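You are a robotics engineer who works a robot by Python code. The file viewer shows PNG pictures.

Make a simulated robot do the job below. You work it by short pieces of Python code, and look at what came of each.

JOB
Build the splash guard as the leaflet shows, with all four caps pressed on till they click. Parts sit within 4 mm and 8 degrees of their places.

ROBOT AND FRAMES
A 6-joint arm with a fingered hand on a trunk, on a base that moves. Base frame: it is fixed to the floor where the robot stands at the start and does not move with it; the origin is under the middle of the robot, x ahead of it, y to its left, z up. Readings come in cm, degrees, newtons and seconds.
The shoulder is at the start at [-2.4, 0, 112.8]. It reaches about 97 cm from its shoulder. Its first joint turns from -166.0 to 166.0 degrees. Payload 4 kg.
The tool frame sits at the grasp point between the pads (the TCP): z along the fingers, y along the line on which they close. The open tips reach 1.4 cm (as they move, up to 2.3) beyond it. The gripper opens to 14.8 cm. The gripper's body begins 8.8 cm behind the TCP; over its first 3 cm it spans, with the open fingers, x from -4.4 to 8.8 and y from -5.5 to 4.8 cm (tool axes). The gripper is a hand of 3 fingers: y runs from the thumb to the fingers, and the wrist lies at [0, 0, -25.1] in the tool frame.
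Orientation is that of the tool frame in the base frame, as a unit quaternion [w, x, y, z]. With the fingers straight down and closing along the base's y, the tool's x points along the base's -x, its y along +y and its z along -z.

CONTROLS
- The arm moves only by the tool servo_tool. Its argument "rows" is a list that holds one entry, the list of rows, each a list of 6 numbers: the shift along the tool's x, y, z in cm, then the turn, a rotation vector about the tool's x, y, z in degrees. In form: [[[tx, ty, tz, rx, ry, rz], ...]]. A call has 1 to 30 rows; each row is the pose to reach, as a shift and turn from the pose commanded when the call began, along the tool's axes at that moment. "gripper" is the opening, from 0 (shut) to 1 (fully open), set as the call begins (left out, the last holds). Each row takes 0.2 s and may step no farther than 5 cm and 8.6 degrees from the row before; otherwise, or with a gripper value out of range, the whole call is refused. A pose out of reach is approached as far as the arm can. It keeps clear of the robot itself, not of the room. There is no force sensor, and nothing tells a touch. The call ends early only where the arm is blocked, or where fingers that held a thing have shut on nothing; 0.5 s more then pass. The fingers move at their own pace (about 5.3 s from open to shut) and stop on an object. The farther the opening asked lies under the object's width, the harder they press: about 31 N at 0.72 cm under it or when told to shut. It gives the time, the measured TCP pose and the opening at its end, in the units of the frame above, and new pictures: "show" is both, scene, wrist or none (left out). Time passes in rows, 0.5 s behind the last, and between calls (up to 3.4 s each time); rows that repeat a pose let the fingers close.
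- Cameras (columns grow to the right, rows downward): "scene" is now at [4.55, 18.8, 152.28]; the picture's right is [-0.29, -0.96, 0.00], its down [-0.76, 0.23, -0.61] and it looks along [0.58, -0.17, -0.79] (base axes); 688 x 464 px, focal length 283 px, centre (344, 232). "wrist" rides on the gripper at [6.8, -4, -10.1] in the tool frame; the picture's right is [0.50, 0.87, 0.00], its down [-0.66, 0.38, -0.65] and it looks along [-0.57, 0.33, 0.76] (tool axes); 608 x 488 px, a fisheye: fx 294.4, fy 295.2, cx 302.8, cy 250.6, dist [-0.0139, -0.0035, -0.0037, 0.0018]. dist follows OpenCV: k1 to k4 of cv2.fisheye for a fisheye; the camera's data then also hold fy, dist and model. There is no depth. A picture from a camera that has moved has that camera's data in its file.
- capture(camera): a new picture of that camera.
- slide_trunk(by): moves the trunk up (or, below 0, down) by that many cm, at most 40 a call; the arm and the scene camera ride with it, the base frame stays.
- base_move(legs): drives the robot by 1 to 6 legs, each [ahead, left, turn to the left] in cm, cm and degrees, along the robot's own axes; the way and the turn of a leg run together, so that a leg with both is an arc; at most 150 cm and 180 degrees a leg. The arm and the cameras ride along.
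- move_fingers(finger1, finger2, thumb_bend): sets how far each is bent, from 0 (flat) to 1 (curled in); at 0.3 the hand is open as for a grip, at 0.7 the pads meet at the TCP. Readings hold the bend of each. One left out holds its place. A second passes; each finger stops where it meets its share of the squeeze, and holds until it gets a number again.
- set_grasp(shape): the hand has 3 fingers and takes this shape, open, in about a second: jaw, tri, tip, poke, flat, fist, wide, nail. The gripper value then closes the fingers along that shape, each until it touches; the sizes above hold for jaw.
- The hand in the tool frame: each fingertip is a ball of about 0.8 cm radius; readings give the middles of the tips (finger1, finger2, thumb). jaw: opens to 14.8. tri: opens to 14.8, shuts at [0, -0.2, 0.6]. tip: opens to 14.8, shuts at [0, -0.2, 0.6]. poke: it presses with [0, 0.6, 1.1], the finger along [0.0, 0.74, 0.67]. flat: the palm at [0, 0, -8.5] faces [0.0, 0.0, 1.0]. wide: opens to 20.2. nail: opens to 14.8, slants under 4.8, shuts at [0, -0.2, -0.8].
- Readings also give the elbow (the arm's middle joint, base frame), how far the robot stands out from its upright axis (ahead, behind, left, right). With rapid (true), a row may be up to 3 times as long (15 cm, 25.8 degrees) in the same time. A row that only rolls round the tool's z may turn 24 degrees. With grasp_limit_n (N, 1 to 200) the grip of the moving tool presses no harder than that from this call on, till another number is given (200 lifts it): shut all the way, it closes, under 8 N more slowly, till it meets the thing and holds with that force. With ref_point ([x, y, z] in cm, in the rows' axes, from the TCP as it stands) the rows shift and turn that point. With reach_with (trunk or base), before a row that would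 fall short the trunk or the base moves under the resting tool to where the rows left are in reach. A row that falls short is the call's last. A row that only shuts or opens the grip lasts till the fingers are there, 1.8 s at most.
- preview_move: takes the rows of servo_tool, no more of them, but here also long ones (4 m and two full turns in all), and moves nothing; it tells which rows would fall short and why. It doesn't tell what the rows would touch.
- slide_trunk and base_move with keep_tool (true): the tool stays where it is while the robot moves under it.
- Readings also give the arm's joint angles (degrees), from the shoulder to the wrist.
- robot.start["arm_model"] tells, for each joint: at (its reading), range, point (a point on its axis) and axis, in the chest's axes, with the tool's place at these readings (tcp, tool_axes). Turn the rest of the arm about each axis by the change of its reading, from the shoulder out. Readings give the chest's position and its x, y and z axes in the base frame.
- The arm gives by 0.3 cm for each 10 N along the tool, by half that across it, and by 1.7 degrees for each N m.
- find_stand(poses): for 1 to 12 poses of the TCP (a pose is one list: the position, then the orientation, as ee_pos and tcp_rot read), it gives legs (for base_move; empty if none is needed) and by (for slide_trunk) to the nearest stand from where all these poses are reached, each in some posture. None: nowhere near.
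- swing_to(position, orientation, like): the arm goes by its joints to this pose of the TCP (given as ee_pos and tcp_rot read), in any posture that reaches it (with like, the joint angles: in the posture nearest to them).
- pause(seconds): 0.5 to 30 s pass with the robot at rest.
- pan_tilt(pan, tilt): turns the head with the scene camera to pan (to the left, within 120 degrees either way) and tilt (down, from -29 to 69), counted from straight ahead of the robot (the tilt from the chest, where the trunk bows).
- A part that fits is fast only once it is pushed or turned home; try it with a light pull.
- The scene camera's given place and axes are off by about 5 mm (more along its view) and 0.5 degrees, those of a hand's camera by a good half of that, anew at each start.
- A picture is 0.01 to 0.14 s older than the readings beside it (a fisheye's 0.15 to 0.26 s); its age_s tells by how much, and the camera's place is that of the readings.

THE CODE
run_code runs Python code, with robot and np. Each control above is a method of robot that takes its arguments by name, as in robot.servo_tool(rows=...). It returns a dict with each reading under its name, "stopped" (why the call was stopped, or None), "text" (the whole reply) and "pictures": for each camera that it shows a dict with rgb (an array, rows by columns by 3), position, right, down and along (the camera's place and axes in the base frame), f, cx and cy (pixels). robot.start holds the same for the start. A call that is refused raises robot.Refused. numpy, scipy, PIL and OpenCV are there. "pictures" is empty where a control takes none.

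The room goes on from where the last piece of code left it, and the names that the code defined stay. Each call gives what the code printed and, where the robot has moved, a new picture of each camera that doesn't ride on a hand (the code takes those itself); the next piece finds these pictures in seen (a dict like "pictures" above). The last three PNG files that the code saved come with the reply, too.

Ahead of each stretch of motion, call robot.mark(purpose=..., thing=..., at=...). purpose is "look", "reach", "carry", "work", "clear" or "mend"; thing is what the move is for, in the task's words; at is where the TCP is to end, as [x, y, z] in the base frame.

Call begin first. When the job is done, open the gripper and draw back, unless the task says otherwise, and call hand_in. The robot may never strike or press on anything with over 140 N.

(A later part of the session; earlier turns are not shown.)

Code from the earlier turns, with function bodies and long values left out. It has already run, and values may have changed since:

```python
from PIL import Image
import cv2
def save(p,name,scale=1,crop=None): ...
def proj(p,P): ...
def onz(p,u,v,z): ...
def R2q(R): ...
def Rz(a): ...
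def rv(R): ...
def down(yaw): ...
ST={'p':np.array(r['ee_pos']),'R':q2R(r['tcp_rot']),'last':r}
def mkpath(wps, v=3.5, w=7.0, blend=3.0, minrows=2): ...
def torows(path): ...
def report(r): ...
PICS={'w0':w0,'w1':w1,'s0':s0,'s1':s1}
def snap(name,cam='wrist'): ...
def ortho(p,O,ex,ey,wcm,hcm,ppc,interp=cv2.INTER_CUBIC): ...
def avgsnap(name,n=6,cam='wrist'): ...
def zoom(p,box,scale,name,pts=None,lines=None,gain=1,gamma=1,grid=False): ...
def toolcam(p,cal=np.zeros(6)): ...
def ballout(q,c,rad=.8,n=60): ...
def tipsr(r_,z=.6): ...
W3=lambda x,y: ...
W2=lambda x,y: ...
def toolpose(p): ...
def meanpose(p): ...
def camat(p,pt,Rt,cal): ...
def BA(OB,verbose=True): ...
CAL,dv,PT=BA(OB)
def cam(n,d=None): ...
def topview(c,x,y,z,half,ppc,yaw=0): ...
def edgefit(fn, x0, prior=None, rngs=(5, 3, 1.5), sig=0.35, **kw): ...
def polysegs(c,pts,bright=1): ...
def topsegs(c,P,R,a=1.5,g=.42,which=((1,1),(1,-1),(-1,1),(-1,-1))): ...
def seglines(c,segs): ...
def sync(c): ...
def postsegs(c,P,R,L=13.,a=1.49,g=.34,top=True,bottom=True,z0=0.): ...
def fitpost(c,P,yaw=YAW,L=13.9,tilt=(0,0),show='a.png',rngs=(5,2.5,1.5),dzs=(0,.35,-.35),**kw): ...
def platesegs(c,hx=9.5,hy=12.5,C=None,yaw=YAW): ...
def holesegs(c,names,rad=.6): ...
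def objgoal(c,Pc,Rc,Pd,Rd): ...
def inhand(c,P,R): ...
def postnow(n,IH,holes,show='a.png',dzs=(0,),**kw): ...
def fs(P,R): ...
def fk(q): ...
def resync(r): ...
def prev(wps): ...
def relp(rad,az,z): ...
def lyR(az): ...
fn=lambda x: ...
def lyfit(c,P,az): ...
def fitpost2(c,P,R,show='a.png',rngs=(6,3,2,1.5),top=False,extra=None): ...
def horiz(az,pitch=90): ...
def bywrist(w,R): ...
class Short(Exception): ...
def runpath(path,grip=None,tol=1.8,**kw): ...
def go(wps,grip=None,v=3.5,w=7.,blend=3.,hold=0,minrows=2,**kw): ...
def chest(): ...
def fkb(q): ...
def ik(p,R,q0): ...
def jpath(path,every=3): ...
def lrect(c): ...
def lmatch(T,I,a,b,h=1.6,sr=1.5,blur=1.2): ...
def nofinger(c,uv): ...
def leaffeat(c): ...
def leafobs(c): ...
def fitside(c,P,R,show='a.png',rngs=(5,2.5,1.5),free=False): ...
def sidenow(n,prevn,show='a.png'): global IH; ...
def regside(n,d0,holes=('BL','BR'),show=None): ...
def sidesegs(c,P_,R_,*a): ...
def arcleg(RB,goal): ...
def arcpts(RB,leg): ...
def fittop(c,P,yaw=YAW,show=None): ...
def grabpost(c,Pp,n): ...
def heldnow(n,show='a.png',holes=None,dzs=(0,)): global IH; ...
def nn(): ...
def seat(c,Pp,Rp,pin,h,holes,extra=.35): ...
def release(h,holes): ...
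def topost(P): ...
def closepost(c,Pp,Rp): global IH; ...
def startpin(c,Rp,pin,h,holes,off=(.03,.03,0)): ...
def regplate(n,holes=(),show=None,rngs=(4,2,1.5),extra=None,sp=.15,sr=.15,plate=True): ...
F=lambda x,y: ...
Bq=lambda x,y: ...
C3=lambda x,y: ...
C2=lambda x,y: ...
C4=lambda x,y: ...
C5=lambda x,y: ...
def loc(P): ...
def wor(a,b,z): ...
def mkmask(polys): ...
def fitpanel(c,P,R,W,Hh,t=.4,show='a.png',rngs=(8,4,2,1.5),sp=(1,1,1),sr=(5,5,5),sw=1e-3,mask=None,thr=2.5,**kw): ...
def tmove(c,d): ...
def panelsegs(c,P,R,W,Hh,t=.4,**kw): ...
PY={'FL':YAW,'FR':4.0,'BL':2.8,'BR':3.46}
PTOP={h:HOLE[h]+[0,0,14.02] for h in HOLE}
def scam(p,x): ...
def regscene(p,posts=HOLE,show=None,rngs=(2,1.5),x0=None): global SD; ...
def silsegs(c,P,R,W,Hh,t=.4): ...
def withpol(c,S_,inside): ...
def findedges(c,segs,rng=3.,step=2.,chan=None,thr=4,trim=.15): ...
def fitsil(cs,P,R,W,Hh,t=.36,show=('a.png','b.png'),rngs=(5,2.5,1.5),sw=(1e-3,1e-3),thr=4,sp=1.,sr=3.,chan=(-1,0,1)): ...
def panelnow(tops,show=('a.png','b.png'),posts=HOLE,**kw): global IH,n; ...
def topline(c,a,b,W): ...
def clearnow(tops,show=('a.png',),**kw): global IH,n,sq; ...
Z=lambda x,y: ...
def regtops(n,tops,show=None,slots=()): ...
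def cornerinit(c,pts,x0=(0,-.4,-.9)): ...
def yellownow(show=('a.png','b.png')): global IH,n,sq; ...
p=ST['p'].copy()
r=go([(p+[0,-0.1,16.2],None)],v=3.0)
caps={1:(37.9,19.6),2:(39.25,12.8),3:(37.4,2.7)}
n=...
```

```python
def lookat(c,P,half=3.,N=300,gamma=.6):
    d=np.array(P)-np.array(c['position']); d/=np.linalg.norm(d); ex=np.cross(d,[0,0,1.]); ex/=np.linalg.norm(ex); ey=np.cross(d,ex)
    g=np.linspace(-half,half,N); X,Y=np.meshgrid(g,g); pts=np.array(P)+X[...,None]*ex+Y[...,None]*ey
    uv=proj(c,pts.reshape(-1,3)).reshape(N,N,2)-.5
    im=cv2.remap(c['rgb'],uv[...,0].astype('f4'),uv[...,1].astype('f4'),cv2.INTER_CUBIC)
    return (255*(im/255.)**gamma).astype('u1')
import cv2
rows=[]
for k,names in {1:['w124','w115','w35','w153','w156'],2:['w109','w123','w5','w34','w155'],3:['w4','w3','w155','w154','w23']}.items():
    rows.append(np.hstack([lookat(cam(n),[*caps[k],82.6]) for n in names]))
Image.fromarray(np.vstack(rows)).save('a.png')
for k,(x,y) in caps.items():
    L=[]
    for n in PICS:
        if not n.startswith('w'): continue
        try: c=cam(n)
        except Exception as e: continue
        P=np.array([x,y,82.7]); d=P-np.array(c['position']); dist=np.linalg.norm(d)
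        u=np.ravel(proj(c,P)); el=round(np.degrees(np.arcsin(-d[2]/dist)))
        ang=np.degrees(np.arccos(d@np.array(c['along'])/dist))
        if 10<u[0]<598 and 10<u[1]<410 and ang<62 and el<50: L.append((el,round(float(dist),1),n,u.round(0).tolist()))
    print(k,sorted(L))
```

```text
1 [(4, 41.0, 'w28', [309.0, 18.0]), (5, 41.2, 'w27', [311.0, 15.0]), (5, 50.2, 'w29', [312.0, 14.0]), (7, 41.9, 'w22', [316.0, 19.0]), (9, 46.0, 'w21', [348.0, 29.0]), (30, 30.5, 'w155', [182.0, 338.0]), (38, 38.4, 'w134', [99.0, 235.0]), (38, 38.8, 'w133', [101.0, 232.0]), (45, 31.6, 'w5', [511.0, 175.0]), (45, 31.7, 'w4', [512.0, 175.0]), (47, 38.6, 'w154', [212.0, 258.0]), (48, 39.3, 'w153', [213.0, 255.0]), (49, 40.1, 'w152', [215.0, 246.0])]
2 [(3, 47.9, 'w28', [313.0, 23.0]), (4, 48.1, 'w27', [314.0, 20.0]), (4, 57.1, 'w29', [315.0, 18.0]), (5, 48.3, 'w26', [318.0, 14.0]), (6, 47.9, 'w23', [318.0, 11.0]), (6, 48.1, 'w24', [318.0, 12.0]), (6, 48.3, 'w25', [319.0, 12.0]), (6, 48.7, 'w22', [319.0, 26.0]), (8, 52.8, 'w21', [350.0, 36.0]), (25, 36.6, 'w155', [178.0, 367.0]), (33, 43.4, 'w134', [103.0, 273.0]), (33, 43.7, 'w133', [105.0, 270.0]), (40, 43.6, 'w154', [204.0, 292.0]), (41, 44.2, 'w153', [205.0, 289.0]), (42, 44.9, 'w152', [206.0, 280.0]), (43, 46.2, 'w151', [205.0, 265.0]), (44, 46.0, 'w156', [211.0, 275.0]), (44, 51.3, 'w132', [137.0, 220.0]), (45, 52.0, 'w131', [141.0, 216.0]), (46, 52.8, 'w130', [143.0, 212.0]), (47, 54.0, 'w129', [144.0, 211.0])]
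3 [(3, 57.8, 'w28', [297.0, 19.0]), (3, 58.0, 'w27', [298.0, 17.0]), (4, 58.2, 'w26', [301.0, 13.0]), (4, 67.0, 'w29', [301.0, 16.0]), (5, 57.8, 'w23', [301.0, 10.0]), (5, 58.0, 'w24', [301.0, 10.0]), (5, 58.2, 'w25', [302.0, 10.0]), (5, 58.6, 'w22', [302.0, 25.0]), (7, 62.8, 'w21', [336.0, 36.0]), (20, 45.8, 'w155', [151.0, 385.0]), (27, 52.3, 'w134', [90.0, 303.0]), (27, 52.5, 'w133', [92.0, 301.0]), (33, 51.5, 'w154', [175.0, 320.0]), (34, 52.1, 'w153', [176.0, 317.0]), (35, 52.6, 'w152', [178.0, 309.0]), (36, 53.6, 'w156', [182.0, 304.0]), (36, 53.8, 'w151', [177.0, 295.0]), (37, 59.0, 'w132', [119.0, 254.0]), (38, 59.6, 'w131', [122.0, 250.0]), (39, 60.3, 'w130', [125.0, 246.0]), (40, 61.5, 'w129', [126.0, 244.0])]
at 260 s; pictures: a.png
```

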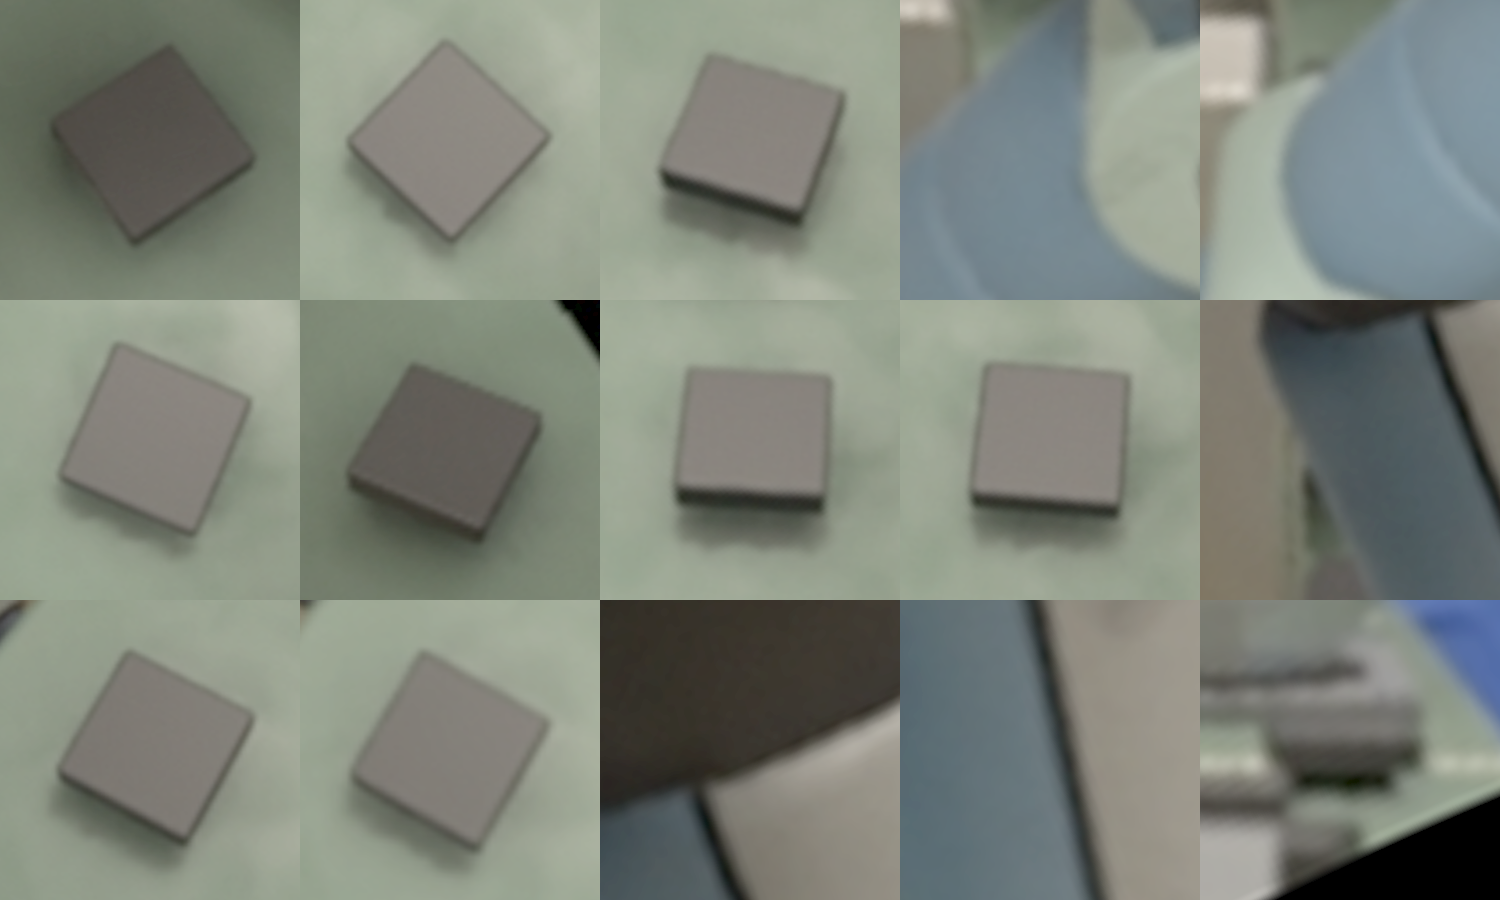

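```python
rows=[]
rows.append(np.hstack([lookat(cam(n),[*caps[1],82.4],half=4,N=400,gamma=.8) for n in ['w28','w27','w22','w21']]))
rows.append(np.hstack([lookat(cam(n),[*caps[1],82.4],half=3,N=400,gamma=.7) for n in ['w155','w134','w5','w29']]))
rows.append(np.hstack([lookat(cam(n),[*caps[k],82.4],half=3,N=400,gamma=.7) for k,n in [(2,'w134'),(3,'w134'),(3,'w132'),(2,'w156')]]))
Image.fromarray(np.vstack(rows)).save('a.png')
zoom(PICS['w156'],(465,200,575,320),8,'b.png')
save(PICS['w155'],'c.png',2)
```

```text
at 260 s; pictures: a.png, b.png, c.png
```

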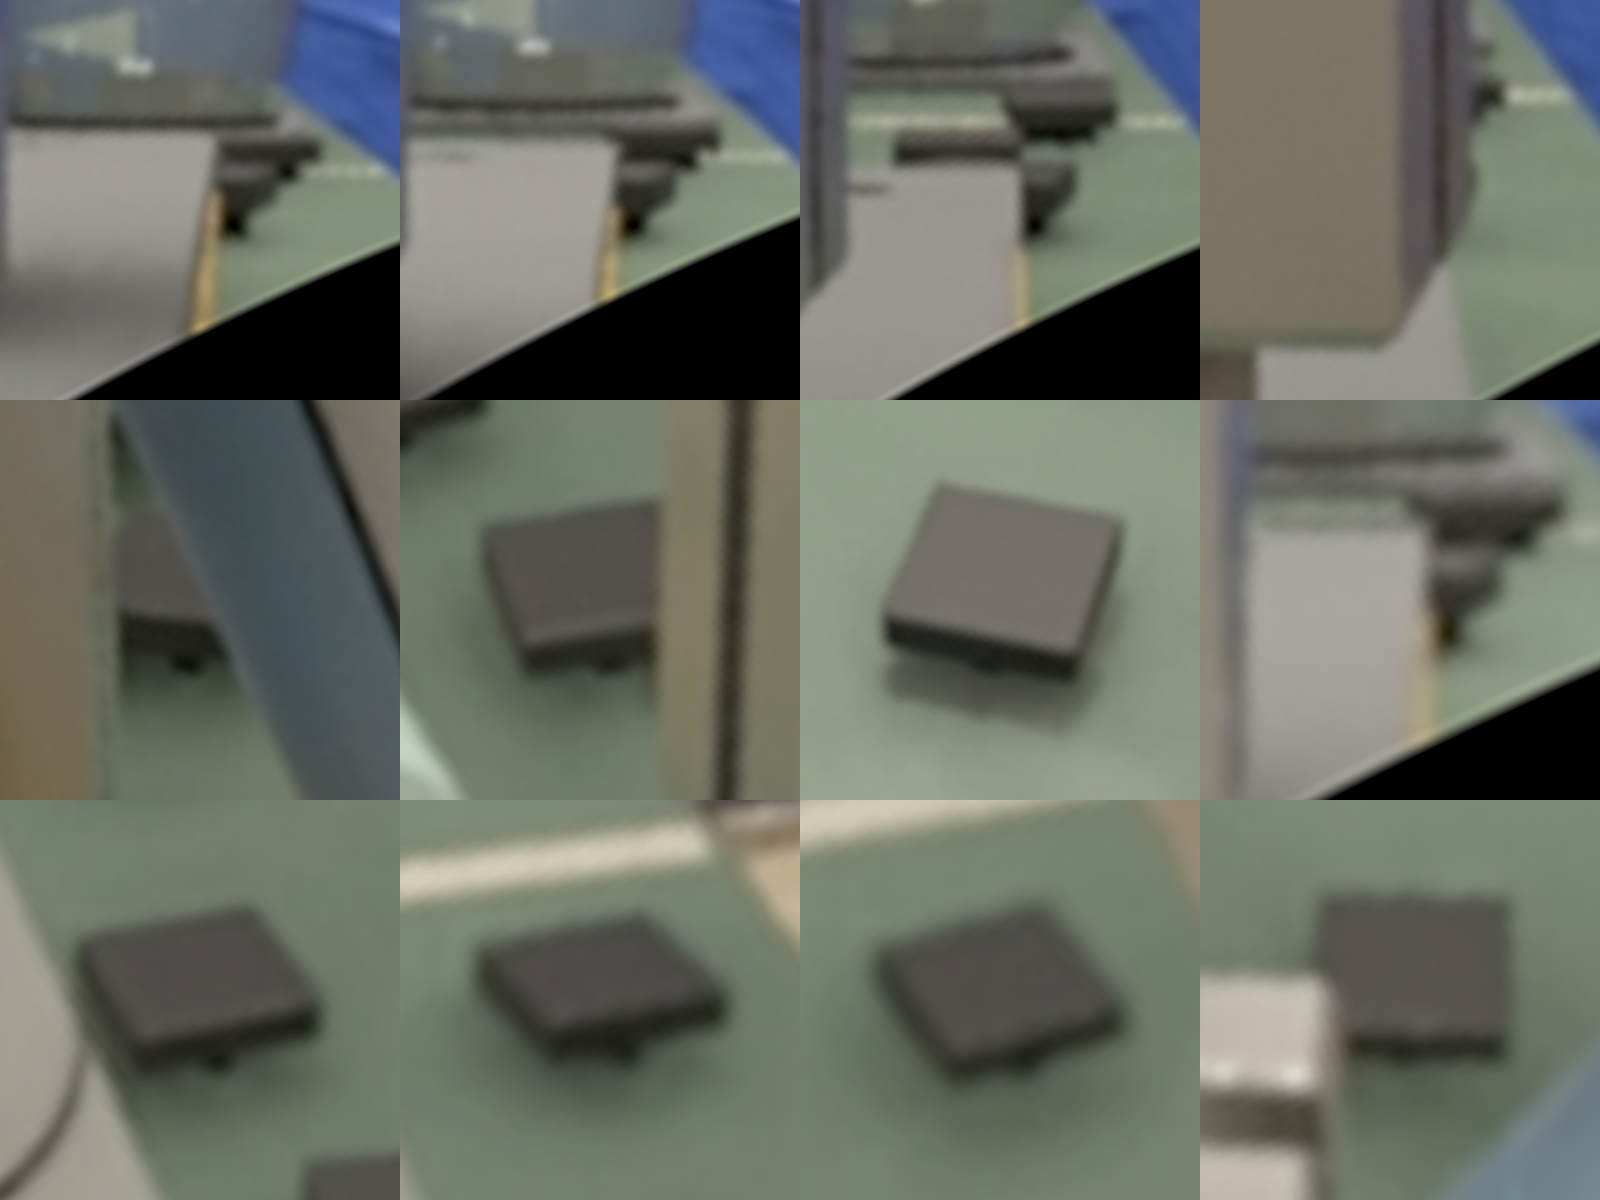

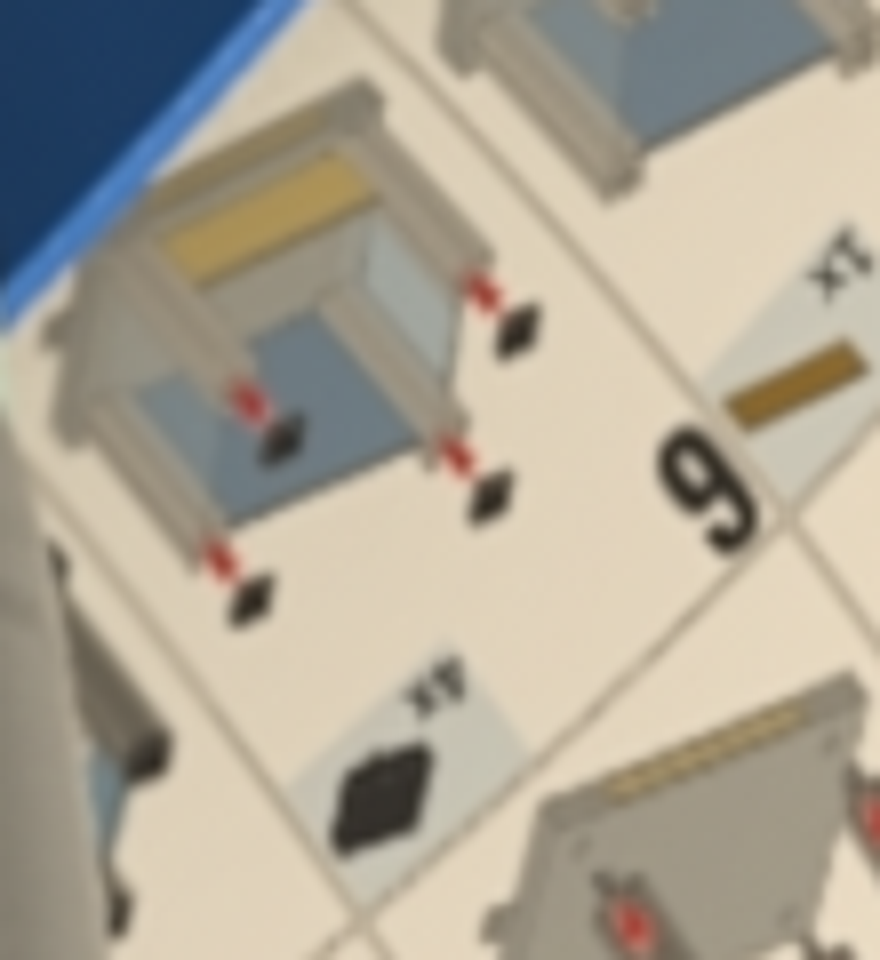

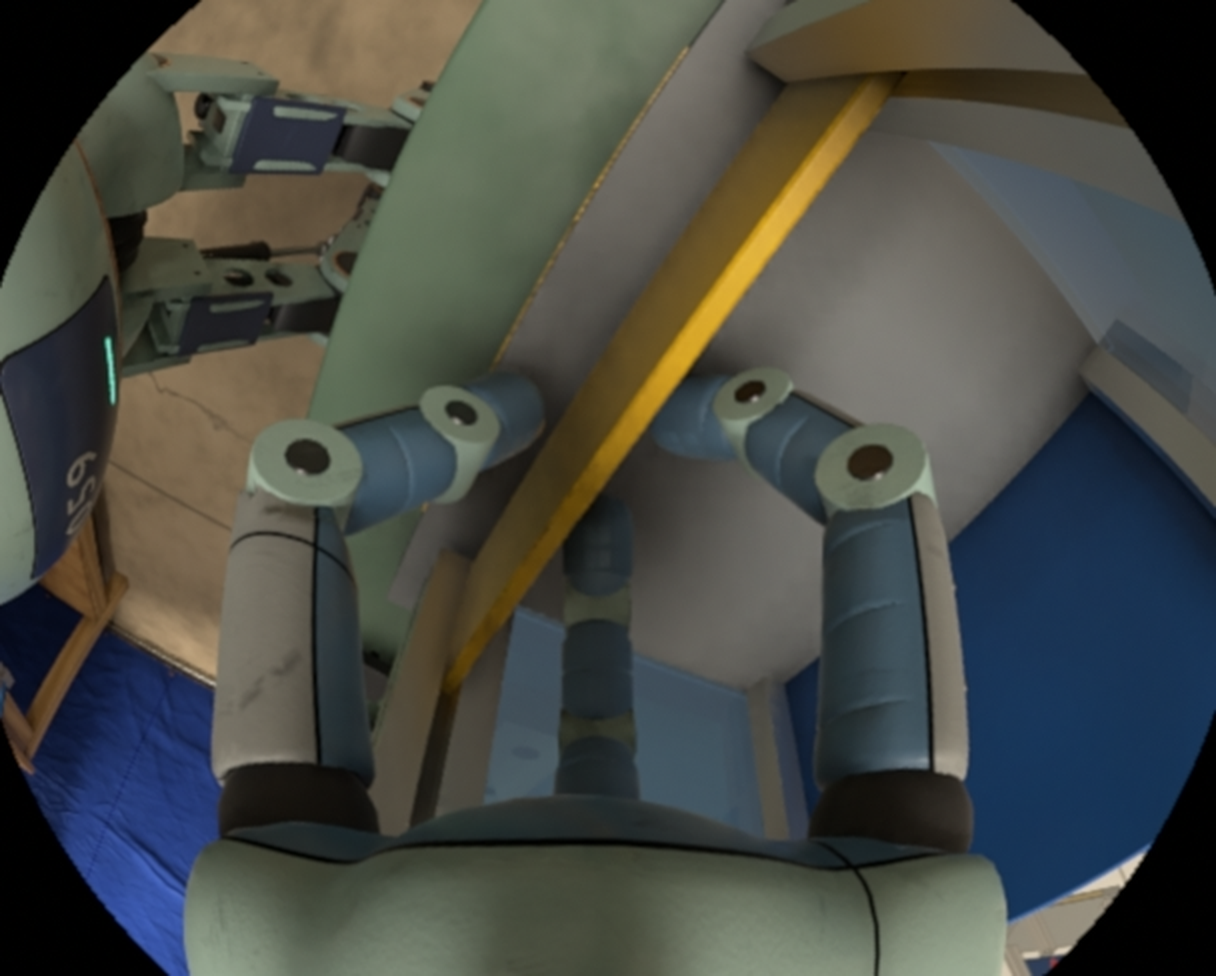

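```python
def capsil(c,P,R,h=1.5,t=.5,top=False):
    # silhouette edges of a box whose top centre is P ; dark inside
    P=np.array(P,float); cp=R.T@(np.array(c['position'])-P)
    cs=[(1,1),(-1,1),(-1,-1),(1,-1)]
    T=[P+R@[h*a,h*b,0] for a,b in cs]; B=[P+R@[h*a,h*b,-t] for a,b in cs]
    st=polysegs(c,T,-1); sb=polysegs(c,B,-1); out=[]; inner=[]
    for i in range(4):
        nrm=(np.array(cs[i])+np.array(cs[(i+1)%4]))/2
        vis=cp[:2]@nrm>h
        out.append(sb[i] if vis else st[i])
        if vis and (cp[:2]@nrm-h)/np.linalg.norm(cp)>.25: inner.append((st[i][0],st[i][1],-st[i][2]))
    return inner if top else out
CAP={}
for k,names,y0 in [(1,['w124','w115','w109','w35','w5'],None),(2,['w109','w123','w5','w34','w35','w134'],None),(3,['w4','w3','w30','w134','w132'],None)]:
    cs=[cam(n) for n in names]
    best=None
    for yaw in range(-40,50,10):
        fn=lambda x:[(c,capsil(c,x[:3],Rz(x[3]),x[4],x[5])) for c in cs[:1]]
        try: x,sd,rms,E=edgefit(fn,[*caps[k],82.8,yaw,1.5,.5],prior=lambda x:np.array([(x[2]-82.8)/.02,(x[4]-1.5)/.02,(x[5]-.5)/.02]),rngs=(5,3,1.5))
        except Exception as e: continue
        sc=sum(e[4] for e in findedges(cs[0],fn(x)[0][1],.75))
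        if best is None or sc>best[0]: best=(sc,x)
    x=best[1]
    def fn(x):
        o=[]
        for i,c in enumerate(cs):
            P=x[:3]+x[6+3*i:9+3*i]; o.append((c,capsil(c,P,Rz(x[3]),x[4],x[5])+capsil(c,P,Rz(x[3]),x[4],x[5],True)))
        return o
    x,sd,rms,E=edgefit(fn,np.r_[x,np.zeros(3*len(cs))],prior=lambda x:x[6:]/.08,rngs=(5,3,1.5))
    print(k,x[:6].round(3),sd[:6].round(3),rms,x[6:].round(2)); CAP[k]=x[:4]
print([n for n in dv])
```

```text
1 [37.92 19.51 83.34 -6.4   1.48  0.69] [0.04 0.05 0.09 0.2  0.01 0.02] 0.2013987657962481 [-0.05  0.04 -0.03 -0.13 -0.19 -0.04  0.04  0.08  0.05  0.06  0.11  0.07  0.07 -0.05 -0.05]
2 [39.31 12.97 83.12  4.39  1.51  0.61] [0.03 0.04 0.06 0.19 0.01 0.02] 0.223623723968376 [-0.03  0.01  0.13 -0.   -0.11 -0.2   0.01 -0.   -0.   -0.05 -0.    0.01 -0.01  0.07  0.12  0.07  0.03 -0.06]
3 [37.44  2.74 82.92 10.54  1.52  0.6 ] [0.04 0.04 0.07 0.27 0.01 0.03] 0.18616178886035206 [ 0.    0.11 -0.13 -0.01 -0.09  0.09  0.   -0.    0.03 -0.01 -0.02  0.03  0.01  0.01 -0.02]
['w0', 'w1', 'w2', 'w3', 'w6', 'w7', 'w8', 'w9', 'w10', 'w11', 'w12', 'w13', 'w21', 'w22', 'w23', 'w24', 'w25', 'w26', 'w27', 'w28', 'w39', 'w101', 'w102', 'w103', 'w104', 'w105', 'w106', 'w107', 'w110', 'w111', 'w112', 'w113', 'w114', 'w117', 'w118', 'w119', 'w120', 'w121', 'w122', 'w123', 'w124', 'w30', 'w29', 'w129', 'w130', 'w131', 'w132', 'w133', 'w134', 'w137', 'w138', 'w139', 'w140', 'w141', 'w142', 'w145', 'w146', 'w147', 'w148', 'w151', 'w152', 'w153', 'w154', 'w155']
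at 260 s; pictures: none, as the robot has not moved
```

```python
R2=down(CAP[2][3]-90)
print(prev([((39,20,104),R2),((39.1,12.9,88),R2),((39.1,12.9,83),R2),((39.1,12.9,102),R2),((51.7,51.3,102),R2),((51.7,51.3,98.5),R2)])['text'])
jpath(mkpath([((39,17,104),R2),((39.1,12.9,96),R2),((39.1,12.9,83),R2),((39.1,12.9,102),R2),((51.7,51.3,102),R2),((51.7,51.3,98.5),R2)]))
print([ (j['at'],j['range']) for j in robot.start['arm_model']['joints']] if 'joints' in robot.start['arm_model'] else robot.start['arm_model'])
```

```text
every row is in reach
fingertips at the last pose, as now bent (base frame): [[52.6, 53.2, 97.8], [52.9, 49.5, 97.8], [49.6, 51.1, 97.8]]
0 [ 38.99  37.58 104.02] [-26.  -4. 131.  -1.  48.  23.] 0.0
3 [ 38.99  27.13 104.01] [ -8. -10. 136.  -0.  47.   4.] 0.0
6 [ 39.01  17.19 103.19] [ 13.  -9. 137.   2.  44. -18.] 0.0
9 [39.1  12.96 94.22] [ 20.   6. 141.   6.  27. -29.] 0.0
12 [39.1 12.9 84.6] [ 19.  23. 142.  16.   9. -39.] 0.0
15 [39.1  12.9  92.65] [ 20.   8. 141.   6.  24. -30.] 0.0
18 [ 39.54  14.23 101.7 ] [ 18.  -5. 136.   3.  42. -25.] 0.0
21 [ 42.7   23.86 102.  ] [ -1.  -3. 133.  -0.  43.  -3.] 0.0
24 [ 45.95  33.79 102.  ] [-17.   3. 125.  -3.  45.  15.] 0.0
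27 [ 49.21  43.71 102.  ] [-29.  13. 112.  -5.  49.  28.] 0.0
30 [51.7  51.3  99.89] [-35.  22. 101.  -5.  51.  34.] 0.0
31 [51.7 51.3 98.5] [-35.  24. 101.  -6.  49.  34.] 0.0
max step [7.15 6.44 0.   5.49 5.51 6.93 7.78]
{'at': [-42.09, 6.67, 0.0, 99.76, -5.36, 68.13, -46.16], 'range': [[-164.0, 164.0], [-84.0, 118.0], [0.0, 0.0], [2.0, 147.0], [-164.0, 164.0], [-115.0, 115.0], [-172.0, 172.0]], 'point': [[3.0, 0.0, -16.75], [3.0, 0.0, 0.0], [3.97, 0.87, 11.16], [9.03, 5.44, 36.75], [17.7, 13.28, 37.26], [34.43, 28.38, 30.62], [35.33, 28.38, 23.68]], 'axis': [[0.0, 0.0, -1.0], [-0.6703, 0.7421, 0.0], [0.0, 0.0, 0.0], [-0.6703, 0.7421, 0.0], [0.7118, 0.6429, -0.2828], [-0.6869, 0.7212, -0.0895], [0.1293, 0.0, -0.9916]], 'slides': [False, False, False, False, False, False, False], 'tcp': [37.67, 28.38, 5.76], 'tool_axes': [[-0.9916, -0.0001, -0.1293], [-0.0001, 1.0, 0.0], [0.1293, 0.0, -0.9916]]}
at 260 s; pictures: scene
```

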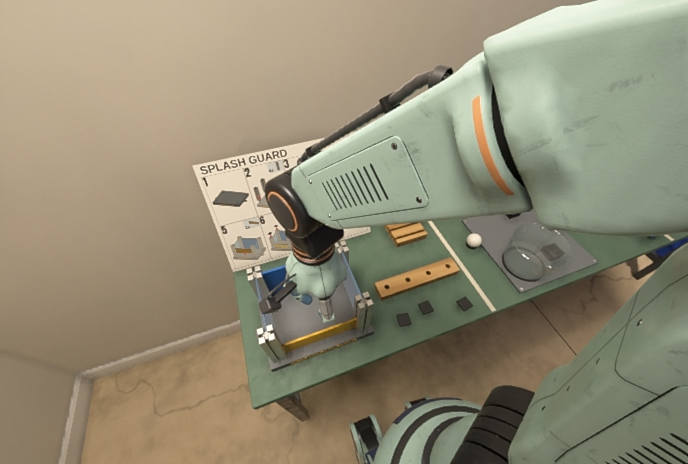

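```python
for sh in [(-6,0),(-9,0),(-9,4),(-12,0)]:
    s=np.array([*sh,0.]); print(sh)
    for nm,P in [('c1',(37.9,19.5,83.2)),('c2',(39.3,12.9,83.2)),('c3',(37.4,2.7,83.2)),('BL',(52,51.3,99)),('FR',(39.3,30.5,99))]:
        q=np.array(ST['last']['joint angles'],float)
        for t in np.linspace(0,1,12)[1:]: q,e=ik(ST['p']*(1-t)+t*(np.array(P)-s),R2,q)
        print('  ',nm,q[[0,1,3,4,5,6]].round(0),round(e,2))
for n in ['w156','w155']:
    c=cam(n)
    for uv in ([(72,275),(25,366)] if n=='w156' else [(62,290),(14,386)]): print(n,onz(c,*uv,0))
print(robot.start['text'])
```

```text
(-6, 0)
   c1 [  6.  27. 135.   4.  10. -15.] 0.0
   c2 [ 16.  29. 131.   9.  14. -29.] 0.0
   c3 [ 31.  31. 126.  13.  17. -48.] 0.0
   BL [-31.  30.  89.  -5.  55.  30.] 0.0
   FR [-12.   5. 129.  -3.  39.  10.] 0.0
(-9, 0)
   c1 [  6.  28. 130.   3.  14. -13.] 0.0
   c2 [ 15.  30. 125.   6.  17. -25.] 0.0
   c3 [ 29.  32. 121.  11.  20. -43.] 0.0
   BL [-30.  33.  82.  -4.  58.  28.] 0.0
   FR [-11.   8. 124.  -2.  41.   9.] 0.0
(-9, 4)
   c1 [ 12.  29. 129.   6.  15. -21.] 0.0
   c2 [ 20.  31. 123.   8.  19. -32.] 0.0
   c3 [ 34.  34. 117.  11.  23. -48.] 0.0
   BL [-26.  31.  87.  -4.  56.  24.] 0.0
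   FR [ -5.   7. 125.  -1.  40.   2.] 0.0
(-12, 0)
   c1 [  5.  30. 124.   2.  18. -11.] 0.0
   c2 [ 14.  32. 120.   5.  21. -23.] 0.0
   c3 [ 27.  34. 116.   9.  23. -39.] 0.0
   BL [-28.  37.  74.  -4.  62.  26.] 0.0
   FR [-10.  12. 118.  -2.  43.   8.] 0.0
w156 [ -41.92 -143.57    0.  ]
w156 [-192.39 -555.15    0.  ]
w155 [ -41.8 -143.9    0. ]
w155 [-336.36 -926.04    0.  ]
time_s: 0.0
ee_pos: [32.75, 28.37, 114.06]
tcp_rot: [0.0, 0.0, 1.0, 0.0]
grip_width: 14.78
shape: jaw
bend: [0.3, 0.3, 0.3]
fingertips: [[7.06, 4.08, 0.59], [-7.16, 4.08, 0.59], [0.07, -8.2, 0.63]]
joint angles: [-42.1, 6.7, 0.0, 99.8, -5.4, 68.1, -46.2]
elbow: [8.11, 5.49, 148.67]
trunk travel left (down, up): [-27.8, 3.9]
robot x, y, heading: [-0.11, 0.03, -0.1]
stands out: [41.0, 27.6, 35.1, 26.0]
chest position: [-5.34, 0.01, 113.3]
chest axes: [[0.9916, 0.0, -0.1292], [0.0, 1.0, 0.0], [0.1292, 0.0, 0.9916]]
head pan, tilt: [-16.7, 52.6]
at 260 s; pictures: none, as the robot has not moved
```

```python
R1=down(CAP[1][3]-90)
T1=np.array([37.9,19.5,87.])-R1@[0,.2,0]
robot.mark(purpose="reach",thing="first cap",at=[float(T1[0]),float(T1[1]),83.4])
r=robot.base_move(legs=[[-9,-1.5,0]]); resync(r); print(r['text'])
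r=go([((T1[0]-1,T1[1],103),R1),(T1,R1)],grip=4.8/14.8,blend=4)
n=nn(); avgsnap(n,6); save(PICS[n],'a.png',2); print(n)
```

```text
time_s: 261.3
ee_pos: [29.74, 37.78, 103.9]
tcp_rot: [-0.027, 0.683, 0.73, -0.007]
grip_width: 2.79
shape: jaw
bend: [0.63, 0.63, 0.62]
fingertips: [[1.81, 1.09, 0.61], [-1.82, 1.03, 0.66], [-0.05, -2.14, 0.59]]
joint angles: [-29.0, -2.9, 0.0, 129.8, -1.1, 48.3, 26.1]
elbow: [7.48, 22.51, 149.98]
trunk travel left (down, up): [-27.8, 3.9]
robot x, y, heading: [3.05, 21.64, 0.2]
stands out: [33.6, 27.6, 35.1, 26.0]
chest position: [-2.07, 21.53, 113.12]
chest axes: [[0.9917, 0.0055, -0.1286], [-0.0055, 1.0, 0.0001], [0.1286, 0.0006, 0.9917]]
head pan, tilt: [-16.7, 52.6]
t 264.1 ee [37.73, 19.58, 86.83] err [ 0.03  0.06 -0.17] roterr [0.09 0.08 0.08] grip 4.88 tips [[2.8, 1.57, 0.69], [-2.68, 1.54, 0.59], [0.0, -3.18, 0.55]] stopped None
w157
at 264 s; pictures: scene, a.png
```

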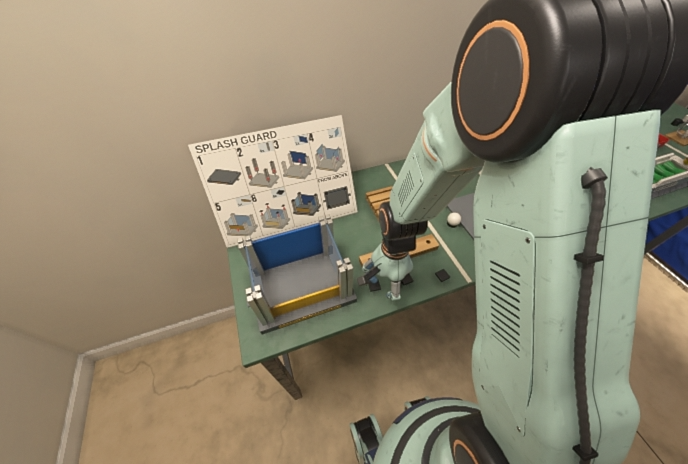

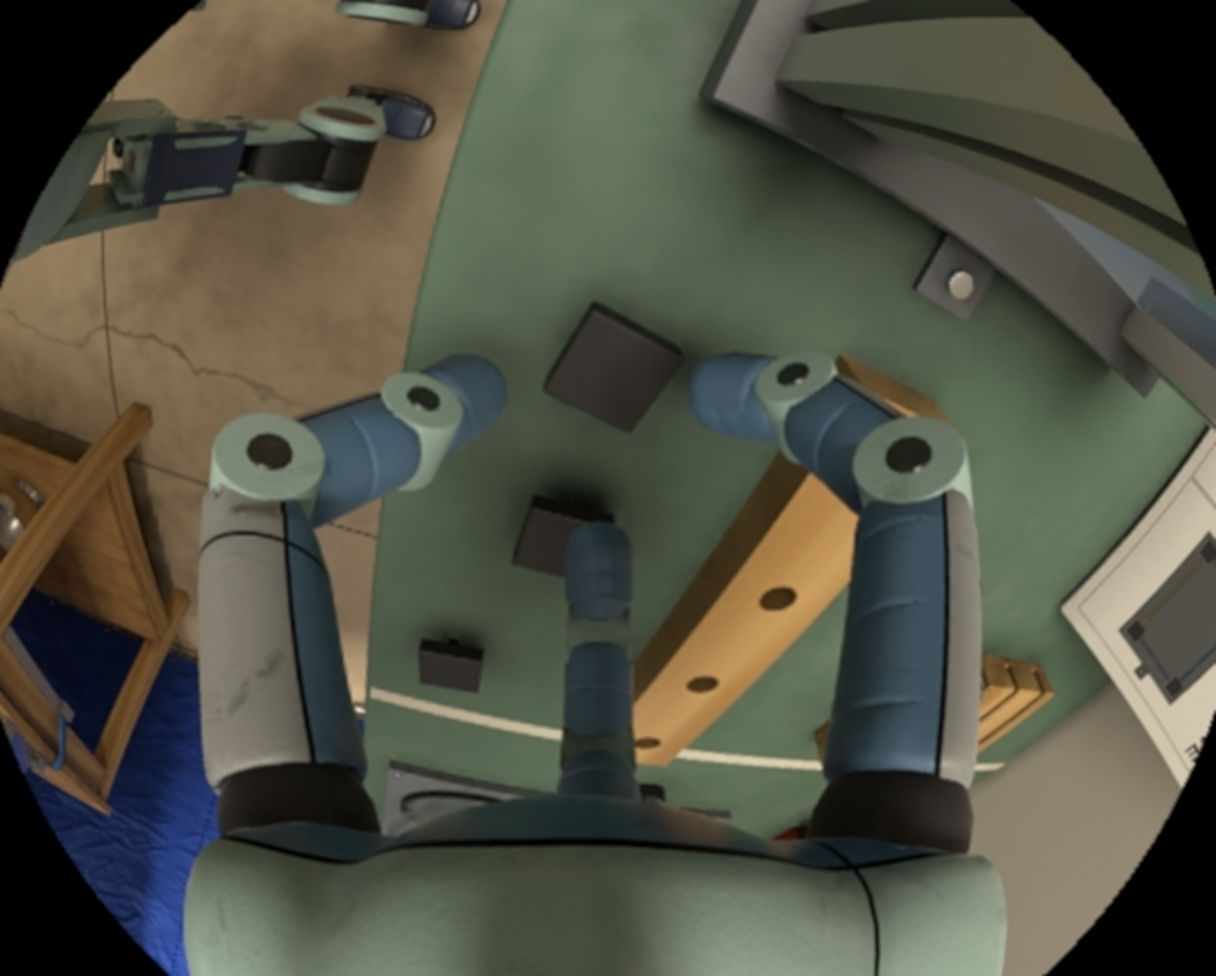

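```python
avgsnap('s'+n,10,'scene'); zoom(PICS['s'+n],(180,105,400,345),5,'b.png')
c=cam(n)
GCH=[-.5,1,-.5]
def fitcap(c,P,yaw,sz=.5,h=1.5,t=.5,ft=False,show=None,quiet=False):
    def fn(x): return [(c,capsil(c,x[:3],Rz(x[3]),h,x[4]),[0,1,0]),(c,capsil(c,x[:3],Rz(x[3]),h,x[4],True))]
    best=None
    for dx in(-.4,0,.4):
      for dy in(-.4,0,.4):
        try: x,sd,rms,E=edgefit(fn,[P[0]+dx,P[1]+dy,P[2],yaw,t],prior=lambda x:np.array([(x[2]-P[2])/sz,(x[4]-t)/(.2 if ft else .005)]),rngs=(6,3,1.5),thr=2)
        except Exception as e: continue
        sc=sum(min(e[4],12) for e in findedges(c,fn(x)[0][1],.75,chan=[0,1,0]))
        if best is None or sc>best[0]: best=(sc,x,rms,sd)
    x=best[1]
    if not quiet: print('cap',x,'sd',best[3],'rms %.2f'%best[2],'in tool',c['tR'].T@(x[:3]-c['tp']))
    if show:
        u=np.ravel(proj(c,x[:3])).astype(int); zoom(c,(u[0]-55,u[1]-55,u[0]+55,u[1]+55),9,show,lines=sum([seglines(c,m[1]) for m in fn(x)],[]),gamma=.6)
    return x
x1=fitcap(c,(37.9,19.5,83),-6.4,ft=True,show='a.png')
x3=fitcap(c,(37.4,2.7,83),10.5,ft=True)
c['mask']=None
Image.fromarray(np.hstack([lookat(c,x3[:3],N=600,half=2.5),lookat(c,x1[:3],N=600,half=2.5)])).save('c.png')
print(c['tp'])
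```

```text
cap [38.13 19.62 82.23 -6.47  0.71] sd [0.01 0.02 0.03 0.22 0.02] rms 0.11 in tool [0.06 0.39 4.66]
cap [35.93 10.94 87.82 10.29  0.41] sd [0.02 0.13 0.08 0.63 0.01] rms 0.56 in tool [-8.81 -0.85 -0.94]
[37.74 19.6  86.89]
at 264 s; pictures: b.png, a.png, c.png
```

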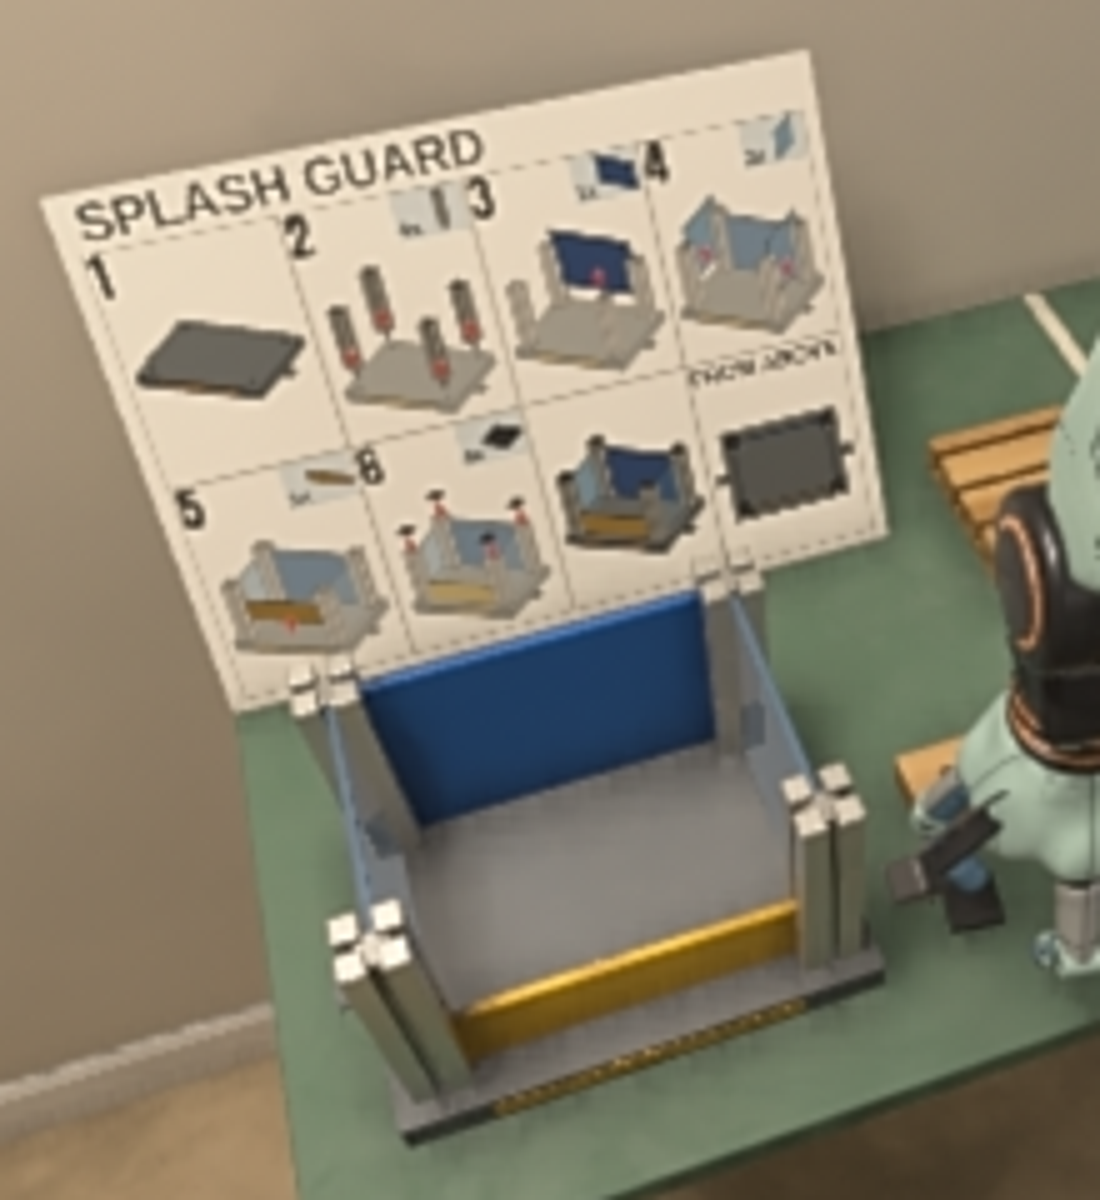

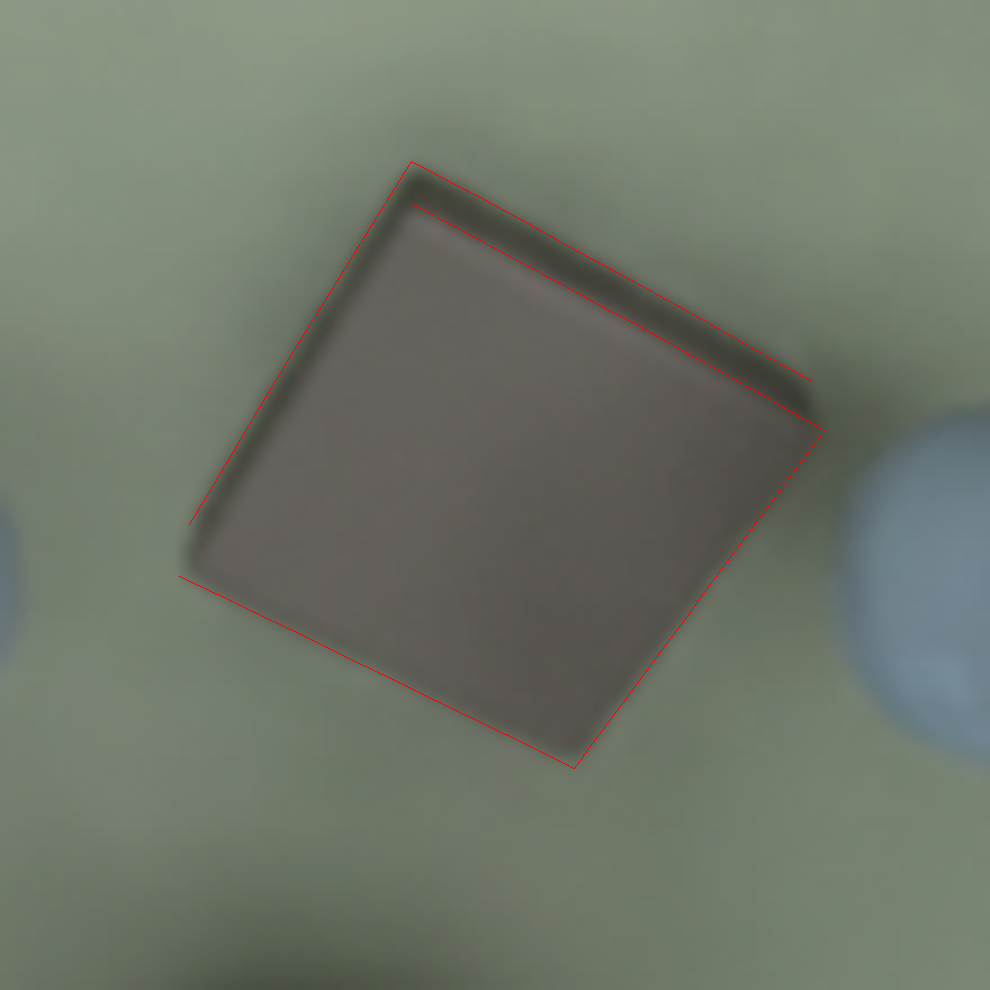

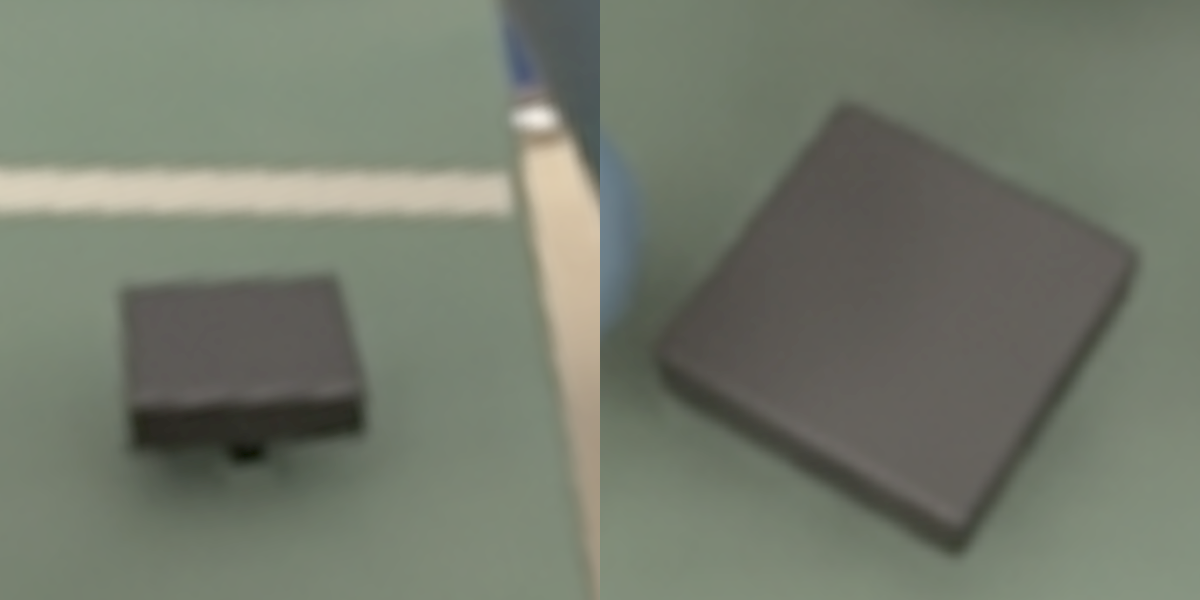

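```python
c=cam(n)
zoom(c,(0,0,608,400),2,'a.png',lines=[proj(c,np.linspace(s[0],s[1],60)) for s in platesegs(c)]+seglines(c,sum([capsil(c,CAP[k][:3],Rz(CAP[k][3]),1.5,.6) for k in CAP],[]))+seglines(c,postsegs(c,PTOP['FR'],Rz(PY['FR']),L=14,top=False,z0=8)))
for m in ['w124','w123','w115','w109','w35','w5','w118','w36']:
    cc=cam(m); print(m,np.array(cc['position']),end=' '); fitcap(cc,(37.9,19.5,83),-6.4,t=.6,sz=2)
```

```text
w124 [ 32.53  24.29 103.7 ] cap [37.92 19.52 83.1  -6.33  0.6 ] sd [0.01 0.02 0.05 0.35 0.  ] rms 0.16 in tool [  2.07 -10.79   9.86]
w123 [ 32.59  24.28 103.81] cap [37.93 19.55 82.98 -6.54  0.6 ] sd [0.01 0.01 0.05 0.34 0.  ] rms 0.13 in tool [  2.05 -10.8   10.06]
w115 [ 40.21  16.53 105.13] cap [37.8  19.69 83.05 -6.46  0.6 ] sd [0.01 0.01 0.06 0.34 0.  ] rms 0.11 in tool [ 9.02 -0.64 11.87]
w109 [ 40.55  10.28 105.13] cap [37.94 19.65 83.21 -6.43  0.6 ] sd [0.01 0.03 0.07 0.41 0.  ] rms 0.24 in tool [ 8.95  5.61 11.72]
w35 [ 40.92   5.95 105.27] cap [37.97 19.68 83.29 -6.32  0.6 ] sd [0.01 0.05 0.08 0.48 0.  ] rms 0.21 in tool [ 8.99 10.05 11.76]
w5 [ 41.53  -2.44 105.03] cap [38.   19.49 83.25 -6.33  0.6 ] sd [0.02 0.11 0.11 0.67 0.  ] rms 0.20 in tool [ 9.06 18.36 11.49]
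w118 [ 32.57  25.22 107.3 ] cap [37.88 19.61 83.11 -6.35  0.6 ] sd [0.02 0.02 0.08 0.42 0.  ] rms 0.11 in tool [  1.97 -10.99  13.61]
w36 [ 40.94   5.79 105.06] cap [37.97 19.64 83.12 -6.15  0.6 ] sd [0.01 0.05 0.08 0.49 0.  ] rms 0.22 in tool [ 8.99 10.18 11.72]
at 264 s; pictures: a.png
```

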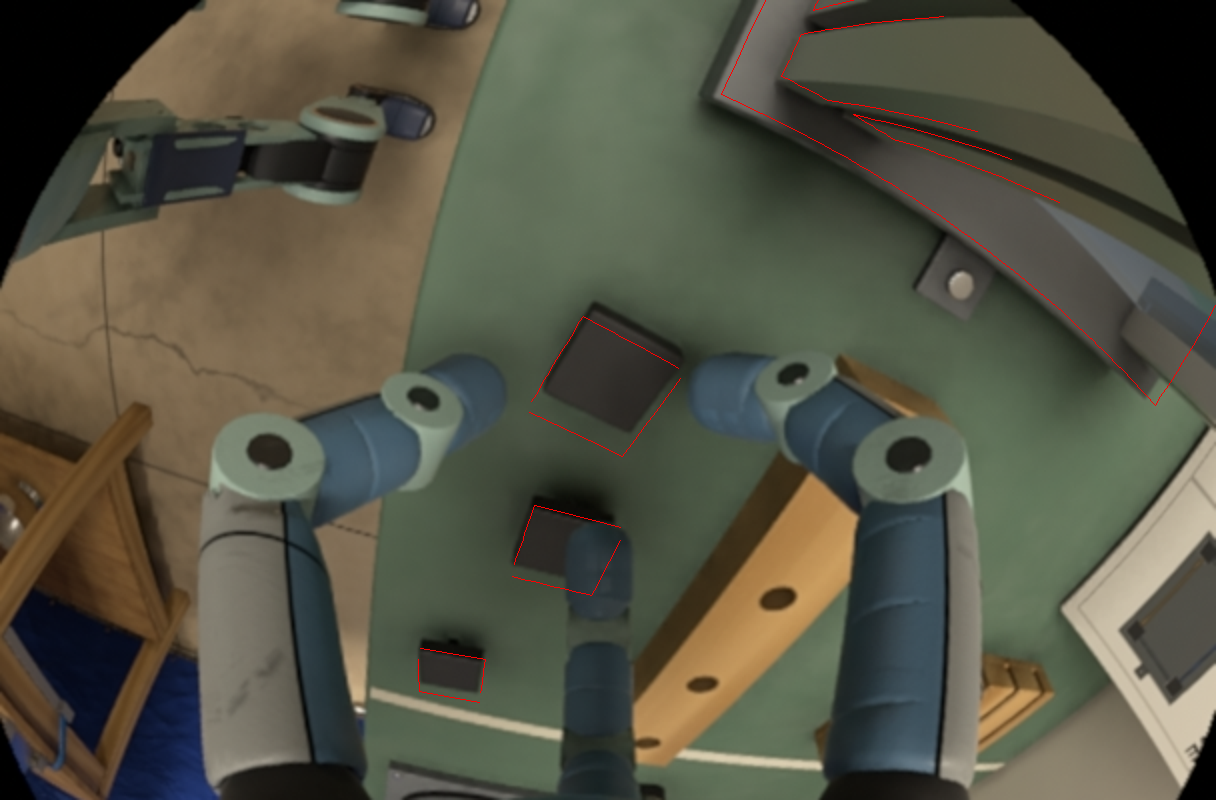

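```python
n2=nn(); avgsnap(n2,6); c2=cam(n2)
print(PICS[n]['position'],PICS[n2]['position'],PICS[n].get('age_s'),PICS[n2].get('age_s'))
x=fitcap(c2,(37.9,19.5,83),-6.4,t=.6,sz=2)
x=fitcap(cam(n),(37.9,19.5,83),-6.4,t=.6,sz=2)
cc=robot.capture(camera='wrist'); print(cc['text']); print(CAL); print(toolpose(PICS[n2]))
for m in ['w124','w118','w133','w151','w152','w153','w154','w155']: print(m,dv[m])
```

```text
[34.59 26.84 97.09] [34.59 26.84 97.09] 0.229 0.229
cap [38.11 19.67 82.32 -6.49  0.6 ] sd [0.01 0.01 0.03 0.25 0.  ] rms 0.18 in tool [0.11 0.36 4.57]
cap [38.11 19.67 82.32 -6.48  0.6 ] sd [0.01 0.01 0.03 0.26 0.  ] rms 0.19 in tool [0.11 0.36 4.57]
taken
[ 0.16  0.09 -0.08  0.23  0.17 -0.15]
(array([37.76, 19.62, 86.95]), array([[ 0.11,  0.99, -0.  ],
       [ 0.99, -0.11,  0.  ],
       [ 0.  , -0.  , -1.  ]]), array([37.73, 19.58, 86.83]), array([[ 0.11,  0.99, -0.  ],
       [ 0.99, -0.11,  0.  ],
       [ 0.  , -0.  , -1.  ]]))
w124 [-0.01 -0.18 -0.09 -0.02 -0.25  0.01]
w118 [ 0.05 -0.15 -0.07 -0.08 -0.01  0.1 ]
w133 [0.06 0.16 0.2  0.06 0.09 0.03]
w151 [ 0.24  0.14  0.24 -0.11 -0.11  0.12]
w152 [ 0.16  0.12  0.12 -0.01 -0.23  0.17]
w153 [ 0.09  0.12  0.23  0.07 -0.04  0.01]
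w154 [ 0.23 -0.02  0.26  0.03 -0.03  0.03]
w155 [ 0.01  0.02 -0.27 -0.02  0.24  0.2 ]
at 264 s; pictures: none, as the robot has not moved
```

```python
def rest(s=.5):
    r=robot.pause(seconds=s); ST['last']=r; report(r); return r
rest()
n=nn(); avgsnap(n,6); c=cam(n)
x1=fitcap(c,(37.9,19.5,83),-6.4,t=.6,sz=2,show='a.png')
```

```text
t 264.6 ee [37.72, 19.58, 86.87] err [ 0.02  0.06 -0.13] roterr [ 0.08 -0.09  0.08] grip 4.88 tips [[2.8, 1.57, 0.69], [-2.68, 1.54, 0.59], [0.0, -3.18, 0.55]] stopped None
cap [ 32.07  23.42  91.15 -14.47   0.6 ] sd [0.01 0.01 0.01 0.32 0.  ] rms 0.50 in tool [ 3.19 -6.05 -4.22]
at 265 s; pictures: scene, a.png
```

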